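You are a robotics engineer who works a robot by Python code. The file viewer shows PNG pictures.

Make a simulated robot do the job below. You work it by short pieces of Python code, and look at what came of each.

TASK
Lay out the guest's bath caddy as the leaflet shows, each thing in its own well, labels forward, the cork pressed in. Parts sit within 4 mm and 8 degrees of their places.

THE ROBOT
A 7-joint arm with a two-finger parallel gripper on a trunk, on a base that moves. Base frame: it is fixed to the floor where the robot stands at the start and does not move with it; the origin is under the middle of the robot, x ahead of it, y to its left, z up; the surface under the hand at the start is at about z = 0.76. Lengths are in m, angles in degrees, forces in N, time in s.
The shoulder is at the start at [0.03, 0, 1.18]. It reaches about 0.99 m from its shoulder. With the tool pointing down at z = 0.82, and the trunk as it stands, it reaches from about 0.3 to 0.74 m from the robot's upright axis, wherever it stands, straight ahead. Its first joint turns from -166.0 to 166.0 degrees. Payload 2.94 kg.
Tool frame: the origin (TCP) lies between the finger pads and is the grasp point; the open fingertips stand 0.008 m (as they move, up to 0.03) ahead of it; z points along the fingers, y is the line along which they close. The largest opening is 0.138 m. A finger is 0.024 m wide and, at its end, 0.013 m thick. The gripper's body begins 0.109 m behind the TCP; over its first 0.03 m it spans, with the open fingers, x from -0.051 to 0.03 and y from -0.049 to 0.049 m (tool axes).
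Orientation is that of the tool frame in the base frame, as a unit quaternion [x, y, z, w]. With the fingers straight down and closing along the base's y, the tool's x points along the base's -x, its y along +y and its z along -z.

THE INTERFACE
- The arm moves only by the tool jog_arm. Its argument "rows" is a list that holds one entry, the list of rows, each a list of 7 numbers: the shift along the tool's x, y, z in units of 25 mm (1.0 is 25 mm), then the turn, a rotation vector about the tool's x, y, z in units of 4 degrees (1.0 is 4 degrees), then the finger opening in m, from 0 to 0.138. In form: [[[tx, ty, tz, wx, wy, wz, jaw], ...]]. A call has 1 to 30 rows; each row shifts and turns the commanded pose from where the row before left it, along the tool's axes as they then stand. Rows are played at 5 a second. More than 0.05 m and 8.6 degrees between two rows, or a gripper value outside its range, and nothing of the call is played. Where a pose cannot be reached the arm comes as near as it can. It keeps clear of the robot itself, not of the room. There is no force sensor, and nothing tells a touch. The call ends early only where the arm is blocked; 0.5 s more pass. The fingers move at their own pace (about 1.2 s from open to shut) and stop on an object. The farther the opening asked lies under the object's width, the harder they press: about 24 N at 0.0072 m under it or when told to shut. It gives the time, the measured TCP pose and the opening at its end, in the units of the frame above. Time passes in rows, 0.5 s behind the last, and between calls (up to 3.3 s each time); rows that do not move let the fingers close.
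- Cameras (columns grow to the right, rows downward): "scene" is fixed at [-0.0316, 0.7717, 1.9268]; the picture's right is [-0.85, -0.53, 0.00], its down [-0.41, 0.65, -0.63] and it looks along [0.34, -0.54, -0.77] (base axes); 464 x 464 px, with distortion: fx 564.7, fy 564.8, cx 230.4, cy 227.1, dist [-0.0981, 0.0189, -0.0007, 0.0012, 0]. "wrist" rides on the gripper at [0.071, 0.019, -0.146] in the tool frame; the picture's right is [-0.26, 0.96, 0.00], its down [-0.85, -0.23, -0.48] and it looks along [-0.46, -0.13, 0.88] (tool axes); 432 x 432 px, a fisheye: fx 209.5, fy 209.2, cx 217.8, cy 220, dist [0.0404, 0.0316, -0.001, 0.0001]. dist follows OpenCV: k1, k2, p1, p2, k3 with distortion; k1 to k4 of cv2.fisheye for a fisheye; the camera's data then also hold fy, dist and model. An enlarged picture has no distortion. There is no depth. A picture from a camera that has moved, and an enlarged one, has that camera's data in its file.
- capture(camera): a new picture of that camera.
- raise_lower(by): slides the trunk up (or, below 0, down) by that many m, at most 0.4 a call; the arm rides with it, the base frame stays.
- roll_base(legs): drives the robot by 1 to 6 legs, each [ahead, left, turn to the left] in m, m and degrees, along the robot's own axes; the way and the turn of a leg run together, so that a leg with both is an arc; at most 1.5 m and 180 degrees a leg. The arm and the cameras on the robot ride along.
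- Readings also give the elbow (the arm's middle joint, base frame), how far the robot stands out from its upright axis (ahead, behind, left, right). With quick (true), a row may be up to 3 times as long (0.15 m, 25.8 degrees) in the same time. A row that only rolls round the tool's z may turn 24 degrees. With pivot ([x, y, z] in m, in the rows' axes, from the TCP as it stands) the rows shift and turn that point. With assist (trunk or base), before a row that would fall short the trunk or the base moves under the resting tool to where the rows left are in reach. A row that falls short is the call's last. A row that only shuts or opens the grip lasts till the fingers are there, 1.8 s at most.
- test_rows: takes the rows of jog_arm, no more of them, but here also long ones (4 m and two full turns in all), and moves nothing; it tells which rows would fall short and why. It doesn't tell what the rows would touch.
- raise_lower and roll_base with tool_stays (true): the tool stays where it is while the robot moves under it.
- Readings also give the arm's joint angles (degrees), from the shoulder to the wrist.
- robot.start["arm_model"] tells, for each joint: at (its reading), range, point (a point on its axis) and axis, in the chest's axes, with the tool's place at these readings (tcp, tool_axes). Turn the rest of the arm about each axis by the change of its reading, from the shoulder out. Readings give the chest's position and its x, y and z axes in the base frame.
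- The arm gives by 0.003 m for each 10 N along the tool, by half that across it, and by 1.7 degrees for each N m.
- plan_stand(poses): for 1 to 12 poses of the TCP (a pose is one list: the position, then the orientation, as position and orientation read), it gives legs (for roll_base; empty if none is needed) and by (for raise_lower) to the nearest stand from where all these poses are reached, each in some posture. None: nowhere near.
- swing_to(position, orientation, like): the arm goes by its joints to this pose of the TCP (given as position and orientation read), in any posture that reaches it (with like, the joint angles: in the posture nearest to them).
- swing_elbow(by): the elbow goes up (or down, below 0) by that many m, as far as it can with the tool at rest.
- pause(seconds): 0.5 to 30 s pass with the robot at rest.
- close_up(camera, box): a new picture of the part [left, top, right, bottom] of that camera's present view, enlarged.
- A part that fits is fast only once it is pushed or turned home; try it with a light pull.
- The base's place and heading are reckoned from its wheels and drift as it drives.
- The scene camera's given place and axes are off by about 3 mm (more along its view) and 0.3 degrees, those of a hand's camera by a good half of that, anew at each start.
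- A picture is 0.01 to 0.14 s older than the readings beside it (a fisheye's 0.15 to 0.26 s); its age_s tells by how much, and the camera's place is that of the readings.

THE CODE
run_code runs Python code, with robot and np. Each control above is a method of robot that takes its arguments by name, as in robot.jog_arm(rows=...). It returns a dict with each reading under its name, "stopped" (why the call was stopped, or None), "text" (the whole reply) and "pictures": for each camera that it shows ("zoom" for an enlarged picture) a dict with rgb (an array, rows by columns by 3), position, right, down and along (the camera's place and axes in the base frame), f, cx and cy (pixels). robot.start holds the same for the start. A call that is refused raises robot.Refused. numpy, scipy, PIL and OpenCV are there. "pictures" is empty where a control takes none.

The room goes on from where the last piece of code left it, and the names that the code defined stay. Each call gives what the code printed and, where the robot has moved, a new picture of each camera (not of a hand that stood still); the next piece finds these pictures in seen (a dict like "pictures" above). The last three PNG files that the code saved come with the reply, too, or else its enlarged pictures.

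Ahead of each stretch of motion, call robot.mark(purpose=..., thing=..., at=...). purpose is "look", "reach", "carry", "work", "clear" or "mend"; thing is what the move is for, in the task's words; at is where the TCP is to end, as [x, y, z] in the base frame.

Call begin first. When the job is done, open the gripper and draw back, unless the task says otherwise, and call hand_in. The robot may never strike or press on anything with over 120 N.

Request:
begin()

```text
The code runs in /workdir/runs/start0.
clock: 0.0
position: [0.3672, -0.2312, 1.0512]
orientation: [0.0, 1.0, 0.0, 0.0]
opening: 0.1378
joint angles: [25.7, 13.7, -9.9, 116.5, 3.0, 50.0, -37.3]
elbow: [0.1353, -0.0551, 1.5225]
trunk travel left (down, up): [-0.4, 0.054]
robot x, y, heading: [0.0002, 0.0033, -0.1]
stands out: [0.418, 0.283, 0.283, 0.324]
chest position: [0.0006, -0.0019, 1.1808]
chest axes: [[1.0, 0.0, 0.0], [0.0, 1.0, 0.0], [0.0, 0.0, 1.0]]
at 0 s; pictures: scene, wrist
```

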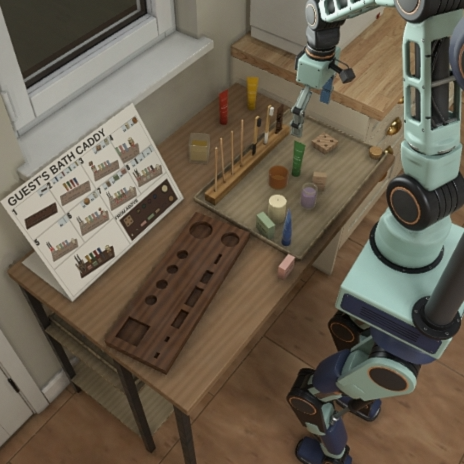

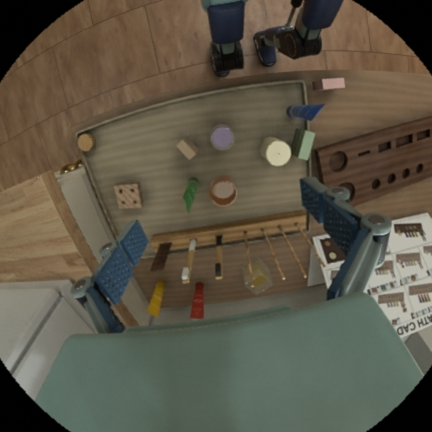

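```python
from PIL import Image
import cv2
print(robot.start.keys())
print(robot.start['arm_model'])
for k,v in robot.start['pictures'].items():
    print(k,{a:b for a,b in v.items() if a!='rgb'})
def zoom(cam,box,name):
    r=robot.close_up(camera=cam,box=box)
    p=r['pictures']['zoom']
    Image.fromarray(p['rgb']).save(name+'.png')
    return p
z1=zoom('scene',[0,95,200,305],'z1')
print(z1['rgb'].shape,{a:b for a,b in z1.items() if a!='rgb'})
z2=zoom('scene',[180,60,400,280],'z2')
z3=zoom('scene',[90,190,280,380],'z3')
```

```text
dict_keys(['stopped', 'text', 'clock', 'position', 'orientation', 'opening', 'joint angles', 'elbow', 'trunk travel left (down, up)', 'robot x, y, heading', 'stands out', 'chest position', 'chest axes', 'pictures', 'arm_model'])
{'at': [25.74, 13.69, -9.91, 116.51, 3.02, 50.03, -37.3], 'range': [[-164.0, 164.0], [-84.0, 118.0], [-147.0, 147.0], [2.0, 147.0], [-164.0, 164.0], [-115.0, 115.0], [-172.0, 172.0]], 'point': [[0.03, 0.0, -0.14], [0.03, 0.0, 0.0], [0.053, -0.0111, 0.1049], [0.1337, -0.0565, 0.3418], [0.2205, -0.1204, 0.296], [0.3655, -0.2311, 0.1432], [0.3655, -0.2311, 0.0732]], 'axis': [[0.0, 0.0, -1.0], [0.4343, 0.9008, 0.0], [0.2132, -0.1028, 0.9716], [0.5784, 0.8147, -0.0407], [0.6095, -0.4648, -0.6423], [0.6062, 0.7953, -0.0004], [-0.0001, -0.0004, -1.0]], 'slides': [False, False, False, False, False, False, False], 'tcp': [0.3655, -0.2312, -0.1288], 'tool_axes': [[-1.0, 0.0002, 0.0001], [0.0002, 1.0, -0.0004], [-0.0001, -0.0004, -1.0]]}
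scene {'position': array([-0.0316,  0.7717,  1.9268]), 'right': array([-0.8457, -0.5336,  0.    ]), 'down': array([-0.4131,  0.6548, -0.6329]), 'along': array([ 0.3378, -0.5353, -0.7742]), 'f': 564.7, 'cx': 230.4, 'cy': 227.1, 'fy': 564.8, 'dist': array([-0.0981,  0.0189, -0.0007,  0.0012,  0.    ]), 'model': 'radial', 'age_s': 0.024}
wrist {'position': array([ 0.2935, -0.211 ,  1.1974]), 'right': array([2.618e-01, 9.651e-01, 4.000e-04]), 'down': array([ 0.8491, -0.2305,  0.4754]), 'along': array([ 0.4588, -0.1241, -0.8798]), 'f': 209.5, 'cx': 217.8, 'cy': 220.0, 'fy': 209.2, 'dist': array([ 0.0404,  0.0316, -0.001 ,  0.0001]), 'model': 'fisheye', 'age_s': 0.211}
(464, 464, 3) {'position': array([-0.0316,  0.7717,  1.9268]), 'right': array([-0.8457, -0.5336,  0.    ]), 'down': array([-0.4131,  0.6548, -0.6329]), 'along': array([ 0.3378, -0.5353, -0.7742]), 'f': 1221.9, 'cx': 520.0, 'cy': 291.9, 'age_s': 0.024}
at 0 s; pictures: z1.png, z2.png, z3.png
```

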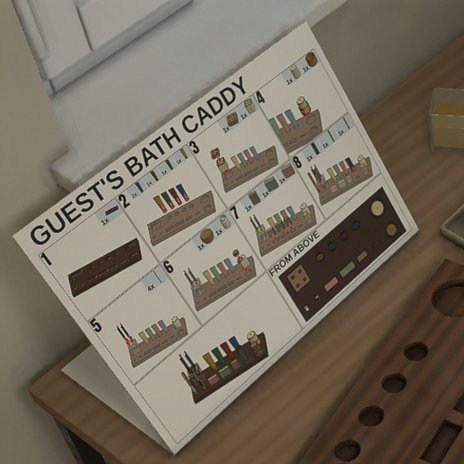

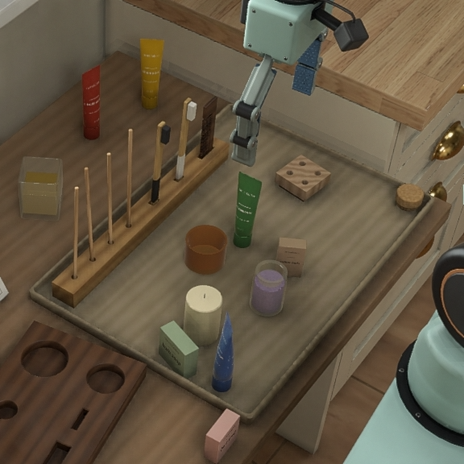

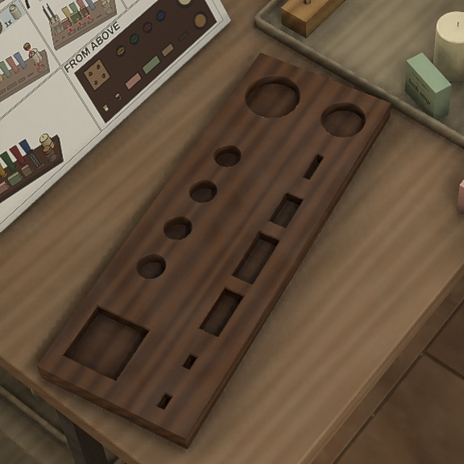

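```python
def zz(cam,box):
    r=robot.close_up(camera=cam,box=box)
    return r['pictures']['zoom']
def rect_px(p,X):
    X=np.asarray(X,float); d=X-p['position']
    return np.stack([p['cx']+p['f']*(d@p['right'])/(d@p['along']), p['cy']+p['f']*(d@p['down'])/(d@p['along'])],-1)
def ray(p,u,v):
    if p.get('model')=='fisheye':
        K=np.array([[p['f'],0,p['cx']],[0,p['fy'],p['cy']],[0,0,1]])
        n=cv2.fisheye.undistortPoints(np.array([[[u,v]]],float),K,np.asarray(p['dist'],float))[0,0]
    elif p.get('model')=='radial':
        K=np.array([[p['f'],0,p['cx']],[0,p['fy'],p['cy']],[0,0,1]])
        n=cv2.undistortPoints(np.array([[[u,v]]],float),K,np.asarray(p['dist'],float))[0,0]
    else:
        n=[(u-p['cx'])/p['f'],(v-p['cy'])/p['f']]
    d=n[0]*p['right']+n[1]*p['down']+p['along']
    return d/np.linalg.norm(d)
def hit(p,u,v,z):
    d=ray(p,u,v); o=p['position']
    return o+d*(z-o[2])/d[2]
def proj(p,X):
    X=np.atleast_2d(np.asarray(X,float)); d=X-p['position']
    c=np.stack([d@p['right'],d@p['down'],d@p['along']],-1)
    if p.get('model')=='fisheye':
        K=np.array([[p['f'],0,p['cx']],[0,p['fy'],p['cy']],[0,0,1]])
        return cv2.fisheye.projectPoints(c[None],np.zeros(3),np.zeros(3),K,np.asarray(p['dist'],float))[0][0]
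    if p.get('model')=='radial':
        K=np.array([[p['f'],0,p['cx']],[0,p['fy'],p['cy']],[0,0,1]])
        return cv2.projectPoints(c,np.zeros(3),np.zeros(3),K,np.asarray(p['dist'],float))[0][:,0]
    return np.stack([p['cx']+p['f']*c[:,0]/c[:,2],p['cy']+p['f']*c[:,1]/c[:,2]],-1)
def tri(obs):
    A=np.zeros((3,3));b=np.zeros(3)
    for p,u,v in obs:
        d=ray(p,u,v);M=np.eye(3)-np.outer(d,d);A+=M;b+=M@p['position']
    X=np.linalg.solve(A,b)
    return X,[round(float(np.linalg.norm(np.cross(X-p['position'],ray(p,u,v)))),4) for p,u,v in obs]
# rectified leaflet mosaic
tiles=[zz('scene',[x,y,x+76,y+76]) for y in (95,140,185,230) for x in (0,40,80,120)]
corn=[(13,232),(309,23),(418,229),(173,455)]
cr=np.array([ray(z1,*c) for c in corn])
def ncoord(d): 
    p=z1; return np.array([d@p['right'],d@p['down']])/(d@p['along'])
N=np.float32([ncoord(d) for d in cr])
W,H=1500,1100
Hm=cv2.getPerspectiveTransform(np.float32([[0,0],[W,0],[W,H],[0,H]]),N)
gx,gy=np.meshgrid(np.arange(W),np.arange(H))
q=np.stack([gx,gy,np.ones_like(gx)],-1)@Hm.T; q=q[...,:2]/q[...,2:]
acc=np.zeros((H,W,3));ws=np.zeros((H,W))
for t in tiles:
    mx=(q[...,0]*t['f']+t['cx']).astype('f4');my=(q[...,1]*t['f']+t['cy']).astype('f4')
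    w=np.clip(np.minimum(np.minimum(mx,463-mx),np.minimum(my,463-my)),0,40)
    acc+=cv2.remap(t['rgb'],mx,my,cv2.INTER_CUBIC)*w[...,None];ws+=w
leaf=(acc/np.maximum(ws,1e-6)[...,None]).astype('u1')
Image.fromarray(leaf).save('leaf.png')
```

```text
at 0 s; pictures: leaf.png
```

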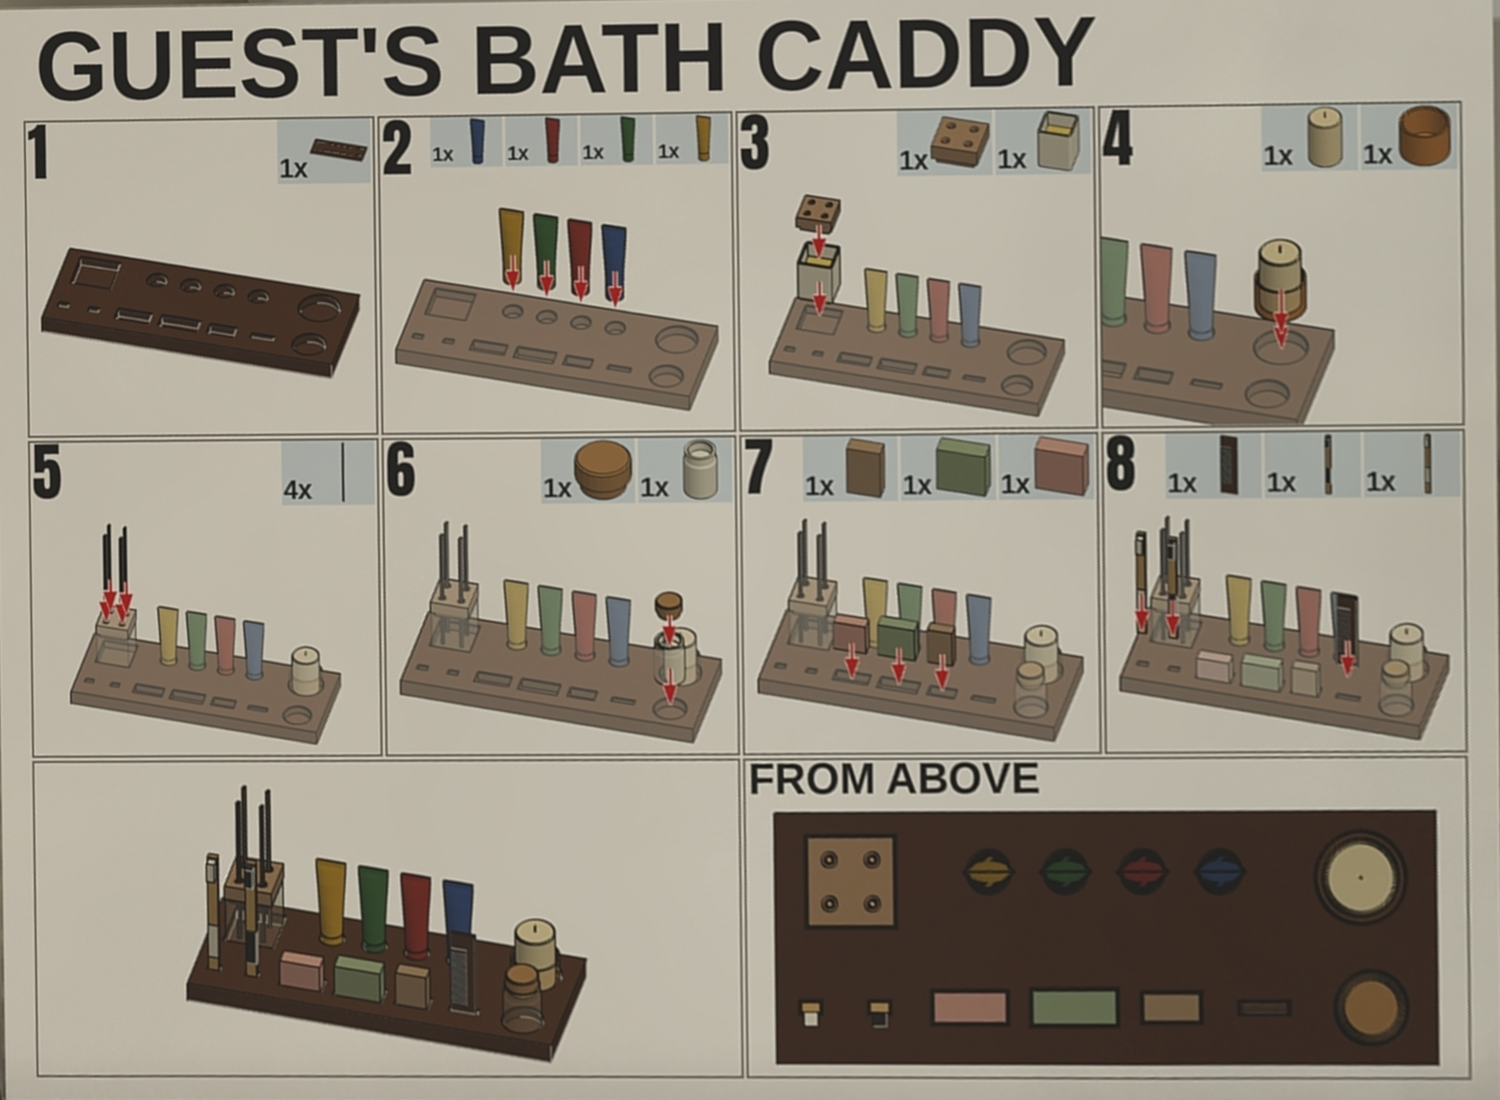

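```python
def sheet(ps,name,cols=2,scale=1.5):
    ims=[cv2.resize(p['rgb'] if isinstance(p,dict) else p,None,fx=scale,fy=scale,interpolation=cv2.INTER_CUBIC) for p in ps]
    while len(ims)%cols: ims.append(np.zeros_like(ims[0]))
    Image.fromarray(np.vstack([np.hstack(ims[i:i+cols]) for i in range(0,len(ims),cols)])).save(name+'.png')
S0=robot.start['pictures']['scene'];W0=robot.start['pictures']['wrist']
def mosaic(cam,box,scale=6,step=60,size=76):
    # undistorted enlarged picture over the box (in pixels of the raw picture)
    l,t,r,b=box
    n=464 if cam=='scene' else 432
    if cam!='scene': size=72; step=50
    xs=sorted(set(min(x,n-size) for x in range(l,max(r-size+step,l+1),step)));ys=sorted(set(min(y,n-size) for y in range(t,max(b-size+step,t+1),step)))
    ts=[zz(cam,[x,y,x+size,y+size]) for y in ys for x in xs]
    big=zz(cam,box)
    f=(564.7 if cam=='scene' else 209.5)*scale
    k=f/big['f']; hh,ww=big['rgb'].shape[:2]
    Wd,Hd=int(ww*k),int(hh*k)
    P=dict(position=big['position'],right=big['right'],down=big['down'],along=big['along'],f=f,cx=(big['cx']+.5)*k-.5,cy=(big['cy']+.5)*k-.5)
    gx,gy=np.meshgrid(np.arange(Wd),np.arange(Hd))
    D=((gx-P['cx'])/f)[...,None]*P['right']+((gy-P['cy'])/f)[...,None]*P['down']+P['along']
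    acc=np.zeros((Hd,Wd,3));ws=np.zeros((Hd,Wd))
    for tt in ts+[big]:
        Rm=np.linalg.inv(np.array([tt['right'],tt['down'],tt['along']]).T)
        c=D@Rm.T
        mx=(c[...,0]/c[...,2]*tt['f']+tt['cx']).astype('f4');my=(c[...,1]/c[...,2]*tt['f']+tt['cy']).astype('f4')
        h2,w2=tt['rgb'].shape[:2]
        w=np.clip(np.minimum(np.minimum(mx,w2-1-mx),np.minimum(my,h2-1-my)),0,40)*(c[...,2]>0)
        if tt is big: w=w*1e-4+1e-7
        acc+=cv2.remap(tt['rgb'],mx,my,cv2.INTER_CUBIC,borderMode=cv2.BORDER_REPLICATE)*w[...,None];ws+=w
    P['rgb']=(acc/ws[...,None]).astype('u1')
    return P
def save(p,name): Image.fromarray(p['rgb'] if isinstance(p,dict) else p).save(name+'.png')
A=mosaic('scene',[180,65,396,281]);save(A,'A')
B=mosaic('scene',[90,190,280,380]);save(B,'B')
print(A['rgb'].shape,B['rgb'].shape)
w1=zz('wrist',[60,60,360,340]);print({a:b for a,b in w1.items() if a!='rgb'})
sheet([w1],'w1',1,2)
```

```text
(1313, 1313, 3) (1155, 1155, 3)
{'position': array([ 0.2935, -0.211 ,  1.1974]), 'right': array([2.618e-01, 9.651e-01, 4.000e-04]), 'down': array([ 0.8491, -0.2305,  0.4754]), 'along': array([ 0.4588, -0.1241, -0.8798]), 'f': 210.9, 'cx': 231.2, 'cy': 252.9, 'age_s': 0.211}
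at 0 s; pictures: A.png, B.png, w1.png
```

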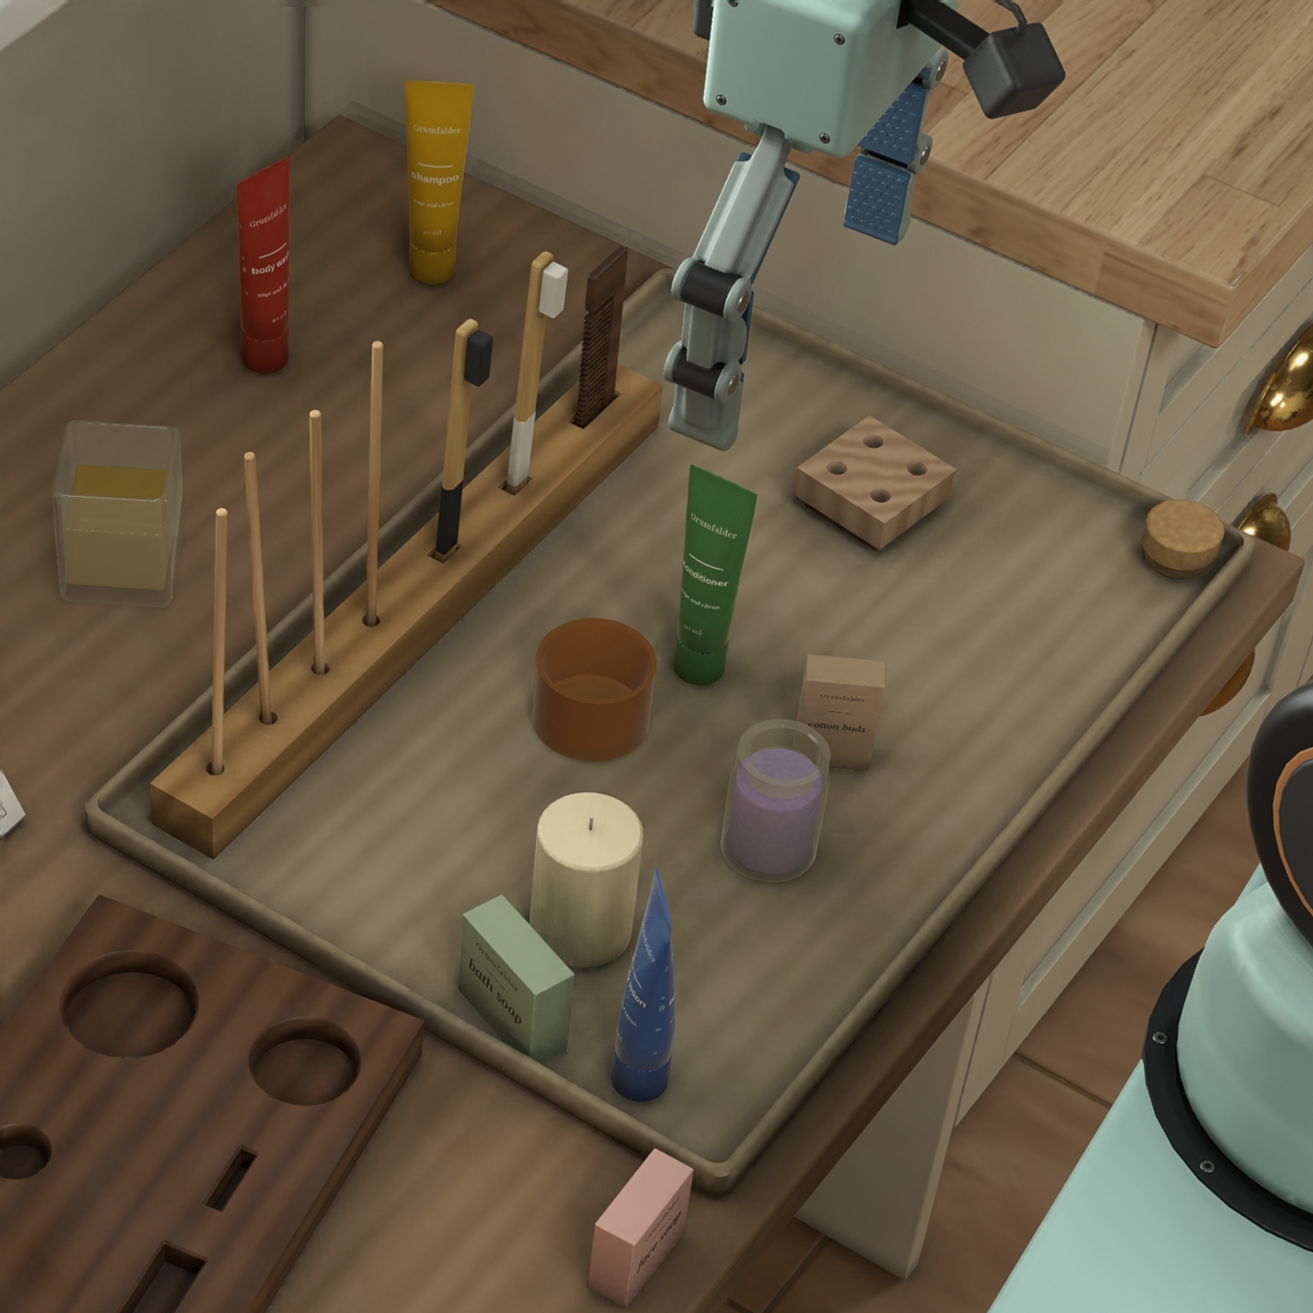

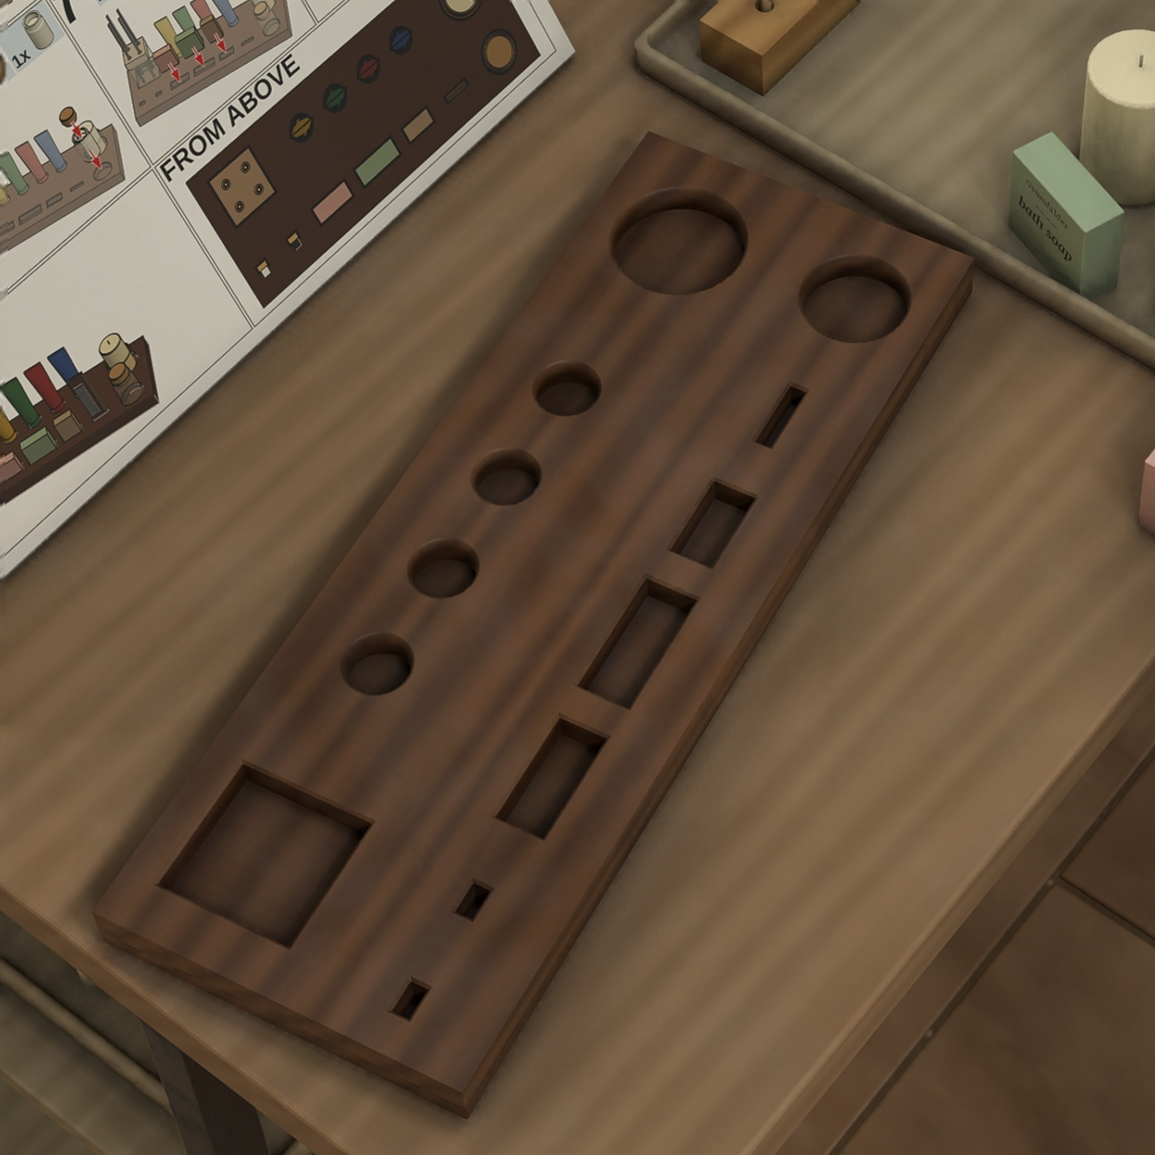

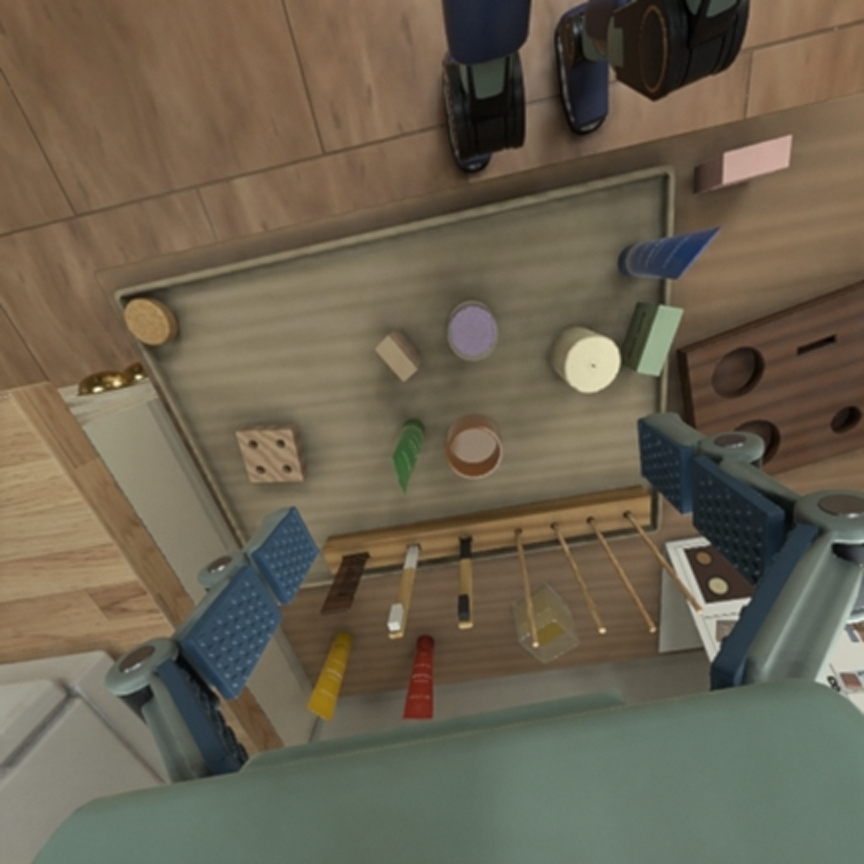

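```python
C=mosaic('wrist',[66,70,360,340],scale=6);save(C,'C');print(C['rgb'].shape)
r=zz('wrist',[330,110,432,230]);print({a:b for a,b in r.items() if a!='rgb'});sheet([r],'w2',1,2)
```

```text
(2438, 2438, 3)
{'position': array([ 0.2935, -0.211 ,  1.1974]), 'right': array([2.618e-01, 9.651e-01, 4.000e-04]), 'down': array([ 0.8491, -0.2305,  0.4754]), 'along': array([ 0.4588, -0.1241, -0.8798]), 'f': 430.0, 'cx': -251.3, 'cy': 377.0, 'age_s': 0.211}
at 0 s; pictures: w2.png
```

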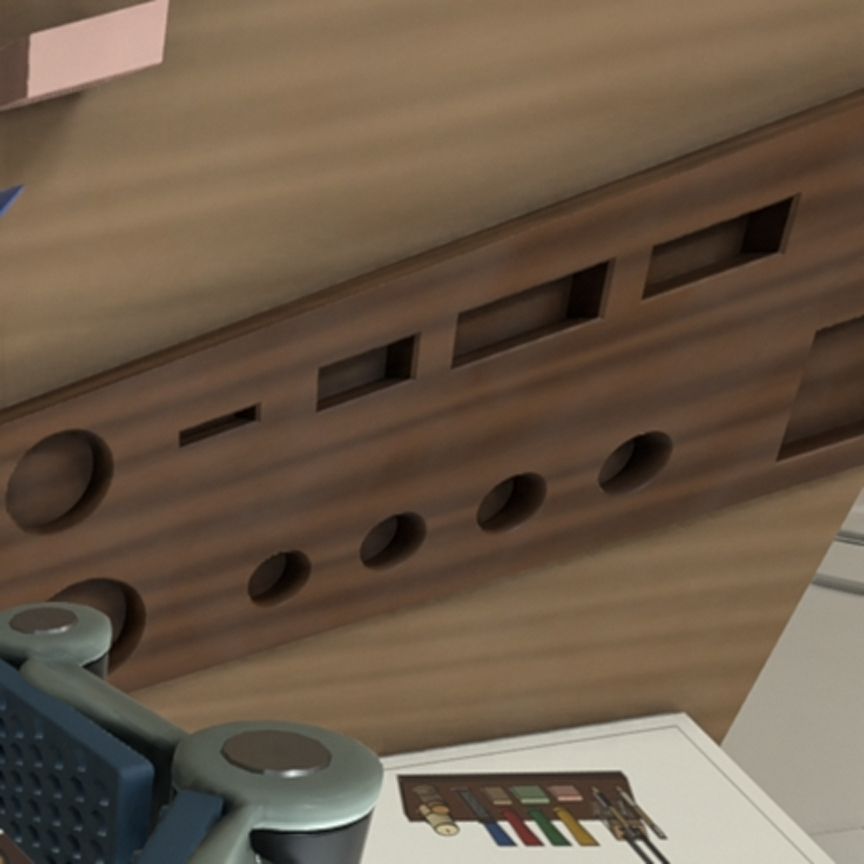

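```python
def pano(cam,box=None,size=None):
    n=464 if cam=='scene' else 432
    if size is None: size=76 if cam=='scene' else 72
    step=int(size*0.8)
    if box is None: box=[0,0,n,n]
    l,t,r,b=[int(np.clip(v,0,n)) for v in box]
    xs=sorted(set(min(x,n-size) for x in range(l,max(r-size+step,l+1),step)));ys=sorted(set(min(y,n-size) for y in range(t,max(b-size+step,t+1),step)))
    ts=[]
    for y in ys:
        for x in xs:
            try: ts.append(zz(cam,[x,y,x+size,y+size]))
            except robot.Refused as e: pass
    return ts
def sample(ts,D):
    acc=np.zeros(D.shape[:2]+(3,));ws=np.zeros(D.shape[:2])
    for tt in ts:
        Rm=np.linalg.inv(np.array([tt['right'],tt['down'],tt['along']]).T)
        h2,w2=tt['rgb'].shape[:2]
        cs=D[::8,::8]@Rm.T
        mx=cs[...,0]/cs[...,2]*tt['f']+tt['cx'];my=cs[...,1]/cs[...,2]*tt['f']+tt['cy']
        if not ((mx>-30)&(mx<w2+30)&(my>-30)&(my<h2+30)&(cs[...,2]>0)).any(): continue
        c=D@Rm.T
        mx=(c[...,0]/c[...,2]*tt['f']+tt['cx']).astype('f4');my=(c[...,1]/c[...,2]*tt['f']+tt['cy']).astype('f4')
        w=np.clip(np.minimum(np.minimum(mx,w2-1-mx),np.minimum(my,h2-1-my)),0,40)*(c[...,2]>0)
        acc+=cv2.remap(tt['rgb'],mx,my,cv2.INTER_CUBIC,borderMode=cv2.BORDER_REPLICATE)*w[...,None];ws+=w
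    return (acc/np.maximum(ws,1e-6)[...,None]).astype('u1')
def view(ts,X,half=0.06,n=700,up=(0,0,1)):
    o=ts[0]['position'];a=np.asarray(X,float)-o;dist=np.linalg.norm(a);a/=dist
    r=np.cross(a,up);r/=np.linalg.norm(r);d=np.cross(a,r)
    f=n/2*dist/half
    P=dict(position=o,right=r,down=d,along=a,f=f,cx=(n-1)/2,cy=(n-1)/2)
    gx,gy=np.meshgrid(np.arange(n),np.arange(n))
    D=((gx-P['cx'])/f)[...,None]*r+((gy-P['cy'])/f)[...,None]*d+a
    P['rgb']=sample(ts,D);return P
def ortho(ts,c,z,half=0.06,n=700,ang=0,grid=0.01,half2=None,gain=1.0):
    # top view on plane z: picture up = base +x (turned by ang), picture left = +y
    s=2*half/n; m=n if half2 is None else int(2*half2/s)
    gx,gy=np.meshgrid(np.arange(n),np.arange(m))
    ca,sa=np.cos(np.radians(ang)),np.sin(np.radians(ang))
    ex=np.array([ca,sa,0]);ey=np.array([-sa,ca,0]);c0=np.array([c[0],c[1],z])
    Xw=c0-((gx-(n-1)/2)*s)[...,None]*ey-((gy-(m-1)/2)*s)[...,None]*ex
    im=sample(ts,Xw-ts[0]['position'])
    im=np.clip(im*gain,0,255).astype('u1')
    O=dict(rgb=im,raw=im.copy(),w=lambda u,v:c0-(u-(n-1)/2)*s*ey-(v-(m-1)/2)*s*ex,px=lambda X:np.stack([(n-1)/2-((np.asarray(X)[...,:2]-c0[:2])@ey[:2])/s,(m-1)/2-((np.asarray(X)[...,:2]-c0[:2])@ex[:2])/s],-1))
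    return O
import time
t=time.time()
PS0=pano('scene',[0,50,410,400]);PW0=pano('wrist',[50,60,432,340]);print(len(PS0),len(PW0),time.time()-t)
V=view(PW0,[0.42,-0.2,0.78],0.27,1300,up=(1,0,0));save(V,'V')
```

```text
42 35 42.21091341972351
at 0 s; pictures: V.png
```

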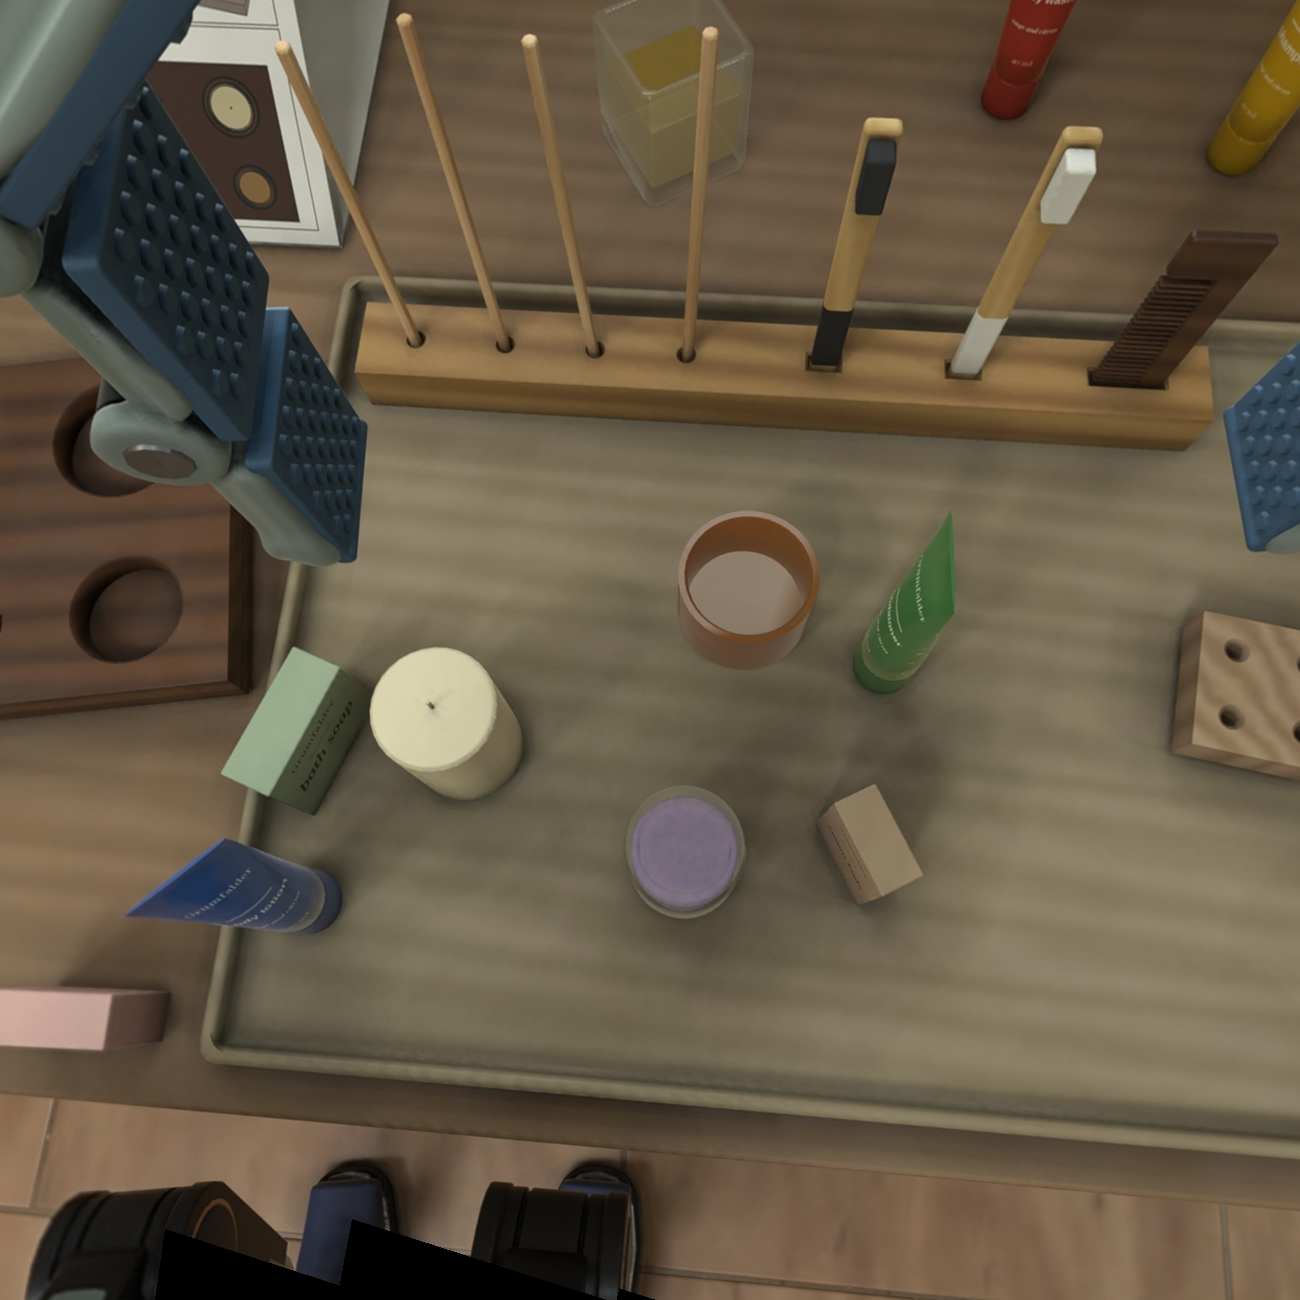

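```python
np.set_printoptions(precision=4,suppress=True,linewidth=160)
pairs={'reedtop1':((221,512),(283,47)),'reedtop2':((250,456),(404,20)),'reedtop3':((315,413),(530,40)),'reedtop4':((377,345),(710,33)),
'hole1':((215,769),(416,340)),'hole2':((268,718),(505,345)),'hole3':((320,669),(595,350)),'hole4':((371,621),(686,355)),
'wick':((591,819),(430,705)),'candletop':((590,830),(434,707)),
'gs1':((464,913),(296,649)),'gs2':((501,897),(338,669)),'gs3':((573,974),(267,796)),'gs4':((537,993),(222,772)),
'cb1':((807,655),(875,785)),'cb2':((885,661),(922,875)),'cb3':((884,688),(880,897)),'cb4':((805,682),(832,806)),
'gt1':((693,465),(950,512)),'gt2':((757,493),(955,610)),'bt1':((657,868),(226,840)),
'cap1':((836,468),(1236,651)),'cap2':((880,495),(1232,717)),'cuprim':((596,661),(749,578)),'jarrim':((783,751),(686,853)),
'caddyc':((423,1021),(228,681)),'pink1':((654,1149),(111,992)),'pink2':((693,1168),(104,1049)),
'rackc':((152,788),(366,302)),'rackc2':((214,820),(356,374)),'rackc3':((661,386),(1213,422)),
'comb1':((586,277),(1195,233)),'comb2':((627,250),(1277,237)),'tbk':((467,325),(883,125)),'tbw':((542,258),(1083,134))}
for k,(a,b) in pairs.items():
    X,e=tri([(A,*a),(V,*b)]);print(k,X,e)
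V2=view(PW0,[0.68,-0.3,0.8],0.2,1000,up=(1,0,0));save(V2,'V2')
V3=view(PW0,[0.38,-0.45,0.78],0.12,800,up=(1,0,0));save(V3,'V3')
V4=view(PW0,[0.45,0.2,0.78],0.2,1000,up=(0,0,1));save(V4,'V4')
```

```text
reedtop1 [ 0.5568 -0.0963  0.9554] [0.0024, 0.0024]
reedtop2 [ 0.5656 -0.1319  0.9555] [0.0022, 0.0022]
reedtop3 [ 0.5569 -0.1699  0.9554] [0.0021, 0.0021]
reedtop4 [ 0.5585 -0.223   0.9547] [0.0019, 0.0019]
hole1 [ 0.5632 -0.0967  0.7942] [0.0028, 0.0028]
hole2 [ 0.5601 -0.1365  0.7942] [0.0028, 0.0028]
hole3 [ 0.557  -0.1765  0.7938] [0.0027, 0.0027]
hole4 [ 0.5538 -0.2167  0.7935] [0.0025, 0.0025]
wick [ 0.385  -0.1239  0.8409] [0.0031, 0.0031]
candletop [ 0.3855 -0.1238  0.834 ] [0.0026, 0.0026]
gs1 [ 0.4132 -0.0656  0.8182] [0.0033, 0.0033]
gs2 [ 0.4048 -0.0824  0.8178] [0.003, 0.003]
gs3 [ 0.3566 -0.0607  0.8192] [0.0032, 0.0032]
gs4 [ 0.3649 -0.0433  0.8195] [0.0026, 0.0026]
cb1 [ 0.3586 -0.2811  0.8222] [0.0027, 0.0027]
cb2 [ 0.3264 -0.2948  0.8246] [0.0023, 0.0023]
cb3 [ 0.3193 -0.2799  0.8238] [0.0026, 0.0026]
cb4 [ 0.3514 -0.2654  0.8221] [0.0029, 0.0029]
gt1 [ 0.4348 -0.2989  0.8871] [0.002, 0.002]
gt2 [ 0.4013 -0.2972  0.8881] [0.002, 0.002]
bt1 [ 0.332  -0.0769  0.8872] [0.0024, 0.0024]
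cap1 [ 0.4161 -0.4327  0.7928] [0.0024, 0.0024]
cap2 [ 0.389  -0.4261  0.7937] [0.0023, 0.0023]
cuprim [ 0.4449 -0.2401  0.8055] [0.0031, 0.0031]
jarrim [ 0.3353 -0.2128  0.8323] [0.0043, 0.0043]
caddyc [ 0.4093 -0.027   0.7873] [0.0035, 0.0035]
pink1 [ 0.2877 -0.0069  0.8069] [0.0027, 0.0027]
pink2 [ 0.2691 -0.0071  0.807 ] [0.0032, 0.0032]
rackc [ 0.5825 -0.0725  0.7936] [0.0017, 0.0017]
rackc2 [ 0.5468 -0.0709  0.7936] [0.0027, 0.0027]
rackc3 [ 0.5199 -0.4424  0.7894] [0.0026, 0.0026]
comb1 [ 0.546 -0.398  0.878] [0.0021, 0.0021]
comb2 [ 0.5376 -0.4217  0.8835] [0.0006, 0.0006]
tbk [ 0.5432 -0.2766  0.9346] [0.0023, 0.0023]
tbw [ 0.5395 -0.3377  0.9329] [0.002, 0.002]
at 0 s; pictures: V2.png, V3.png, V4.png
```

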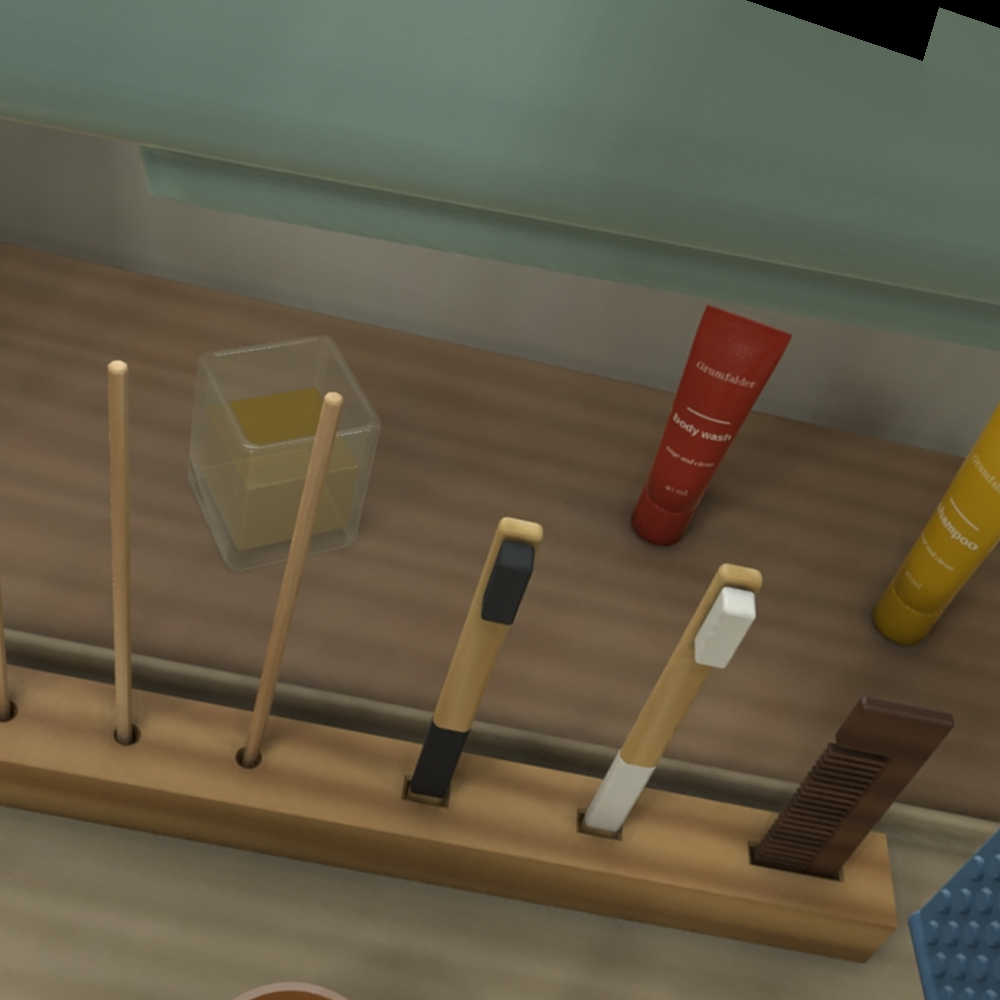

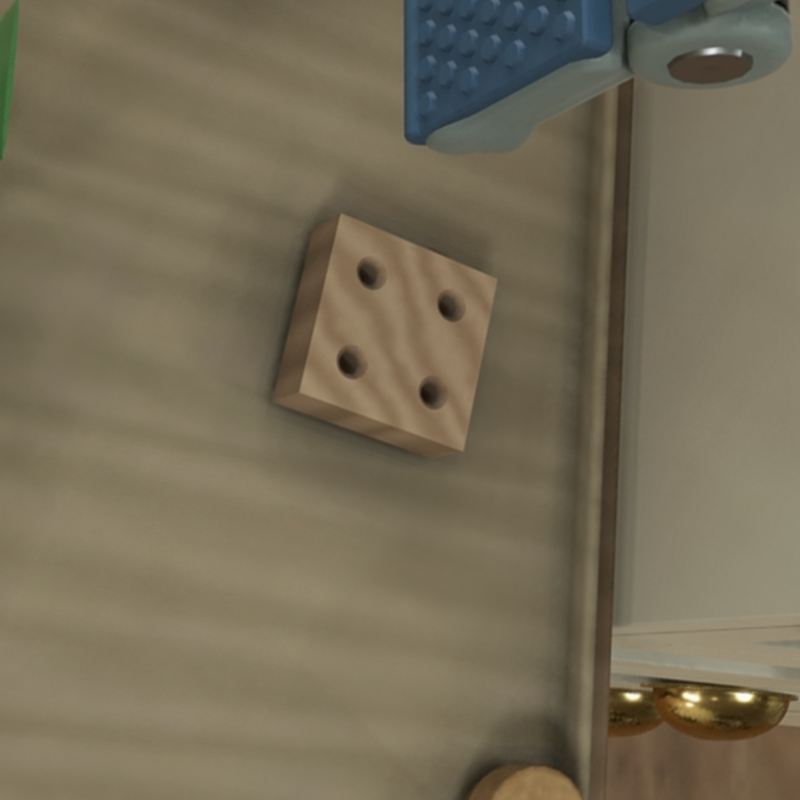

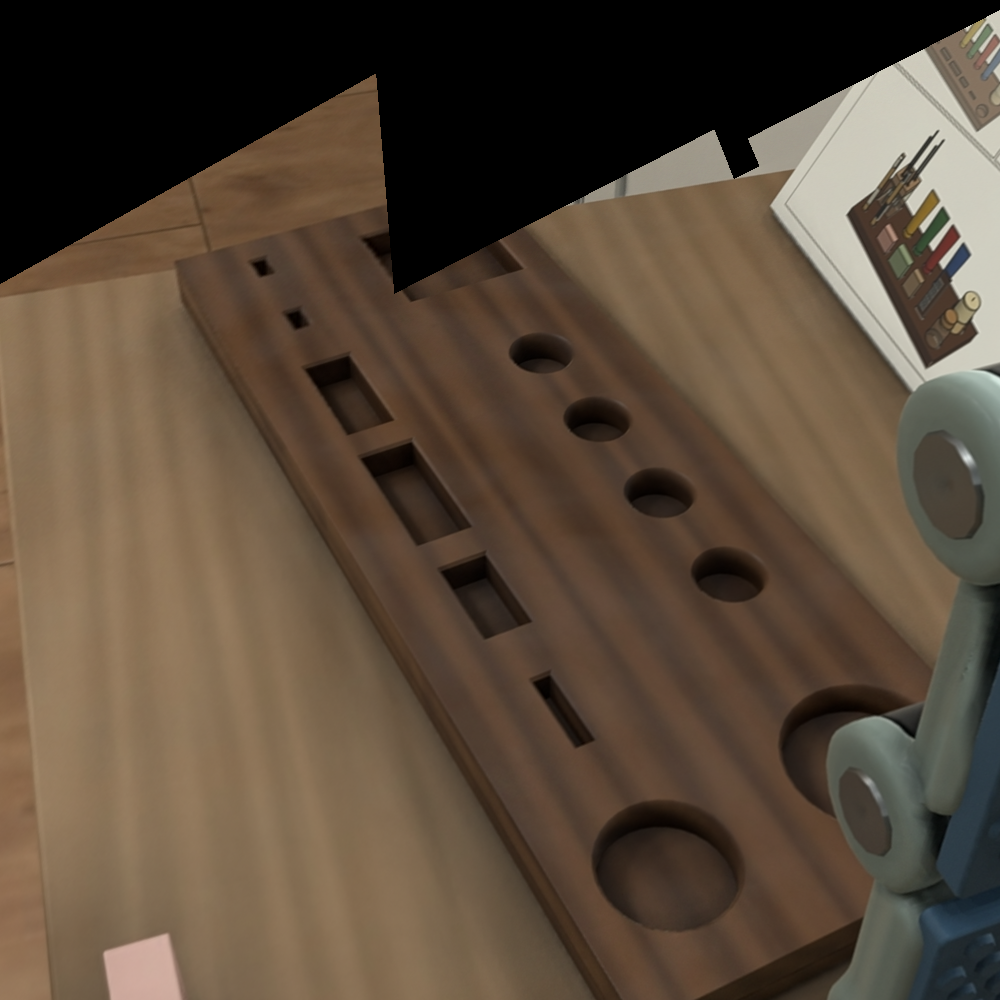

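```python
O=ortho(PS0,[0.455,0.2],0.786,half=0.26,half2=0.12,n=1560,ang=11,gain=1.7);save(O,'O')
O2=ortho(PW0,[0.455,0.2],0.786,half=0.26,half2=0.12,n=1560,ang=11,gain=1.7);save(O2,'O2')
pairs2={'red1':((238,184),(707,306)),'red2':((290,156),(791,336)),'bo1':((68,422),(199,355)),'bo2':((181,426),(328,336)),'bo3':((181,502),(379,425)),'bo4':((54,497),(243,447))}
for k,(a,b) in pairs2.items():
    X,e=tri([(A,*a),(V2,*b)]);print(k,X,e)
print(hit(A,406,82,0.884),hit(A,473,86,0.884))
V5=view(PW0,[0.67,-0.47,0.83],0.1,700,up=(0,0,1));V6=view(PW0,[0.28,-0.52,0.78],0.06,700,up=(1,0,0));sheet([V5,V6],'V5',2,1)
```

```text
red1 [ 0.7259 -0.3663  0.8798] [0.002, 0.002]
red2 [ 0.7168 -0.3997  0.8793] [0.0017, 0.0017]
bo1 [ 0.6932 -0.182   0.8599] [0.0167, 0.0167]
bo2 [ 0.6654 -0.219   0.8725] [0.0074, 0.0074]
bo3 [ 0.6871 -0.2431  0.8044] [0.0145, 0.0145]
bo4 [ 0.7186 -0.1999  0.789 ] [0.0152, 0.0152]
[ 0.6979 -0.4797  0.884 ] [ 0.6674 -0.495   0.884 ]
at 0 s; pictures: O.png, O2.png, V5.png
```

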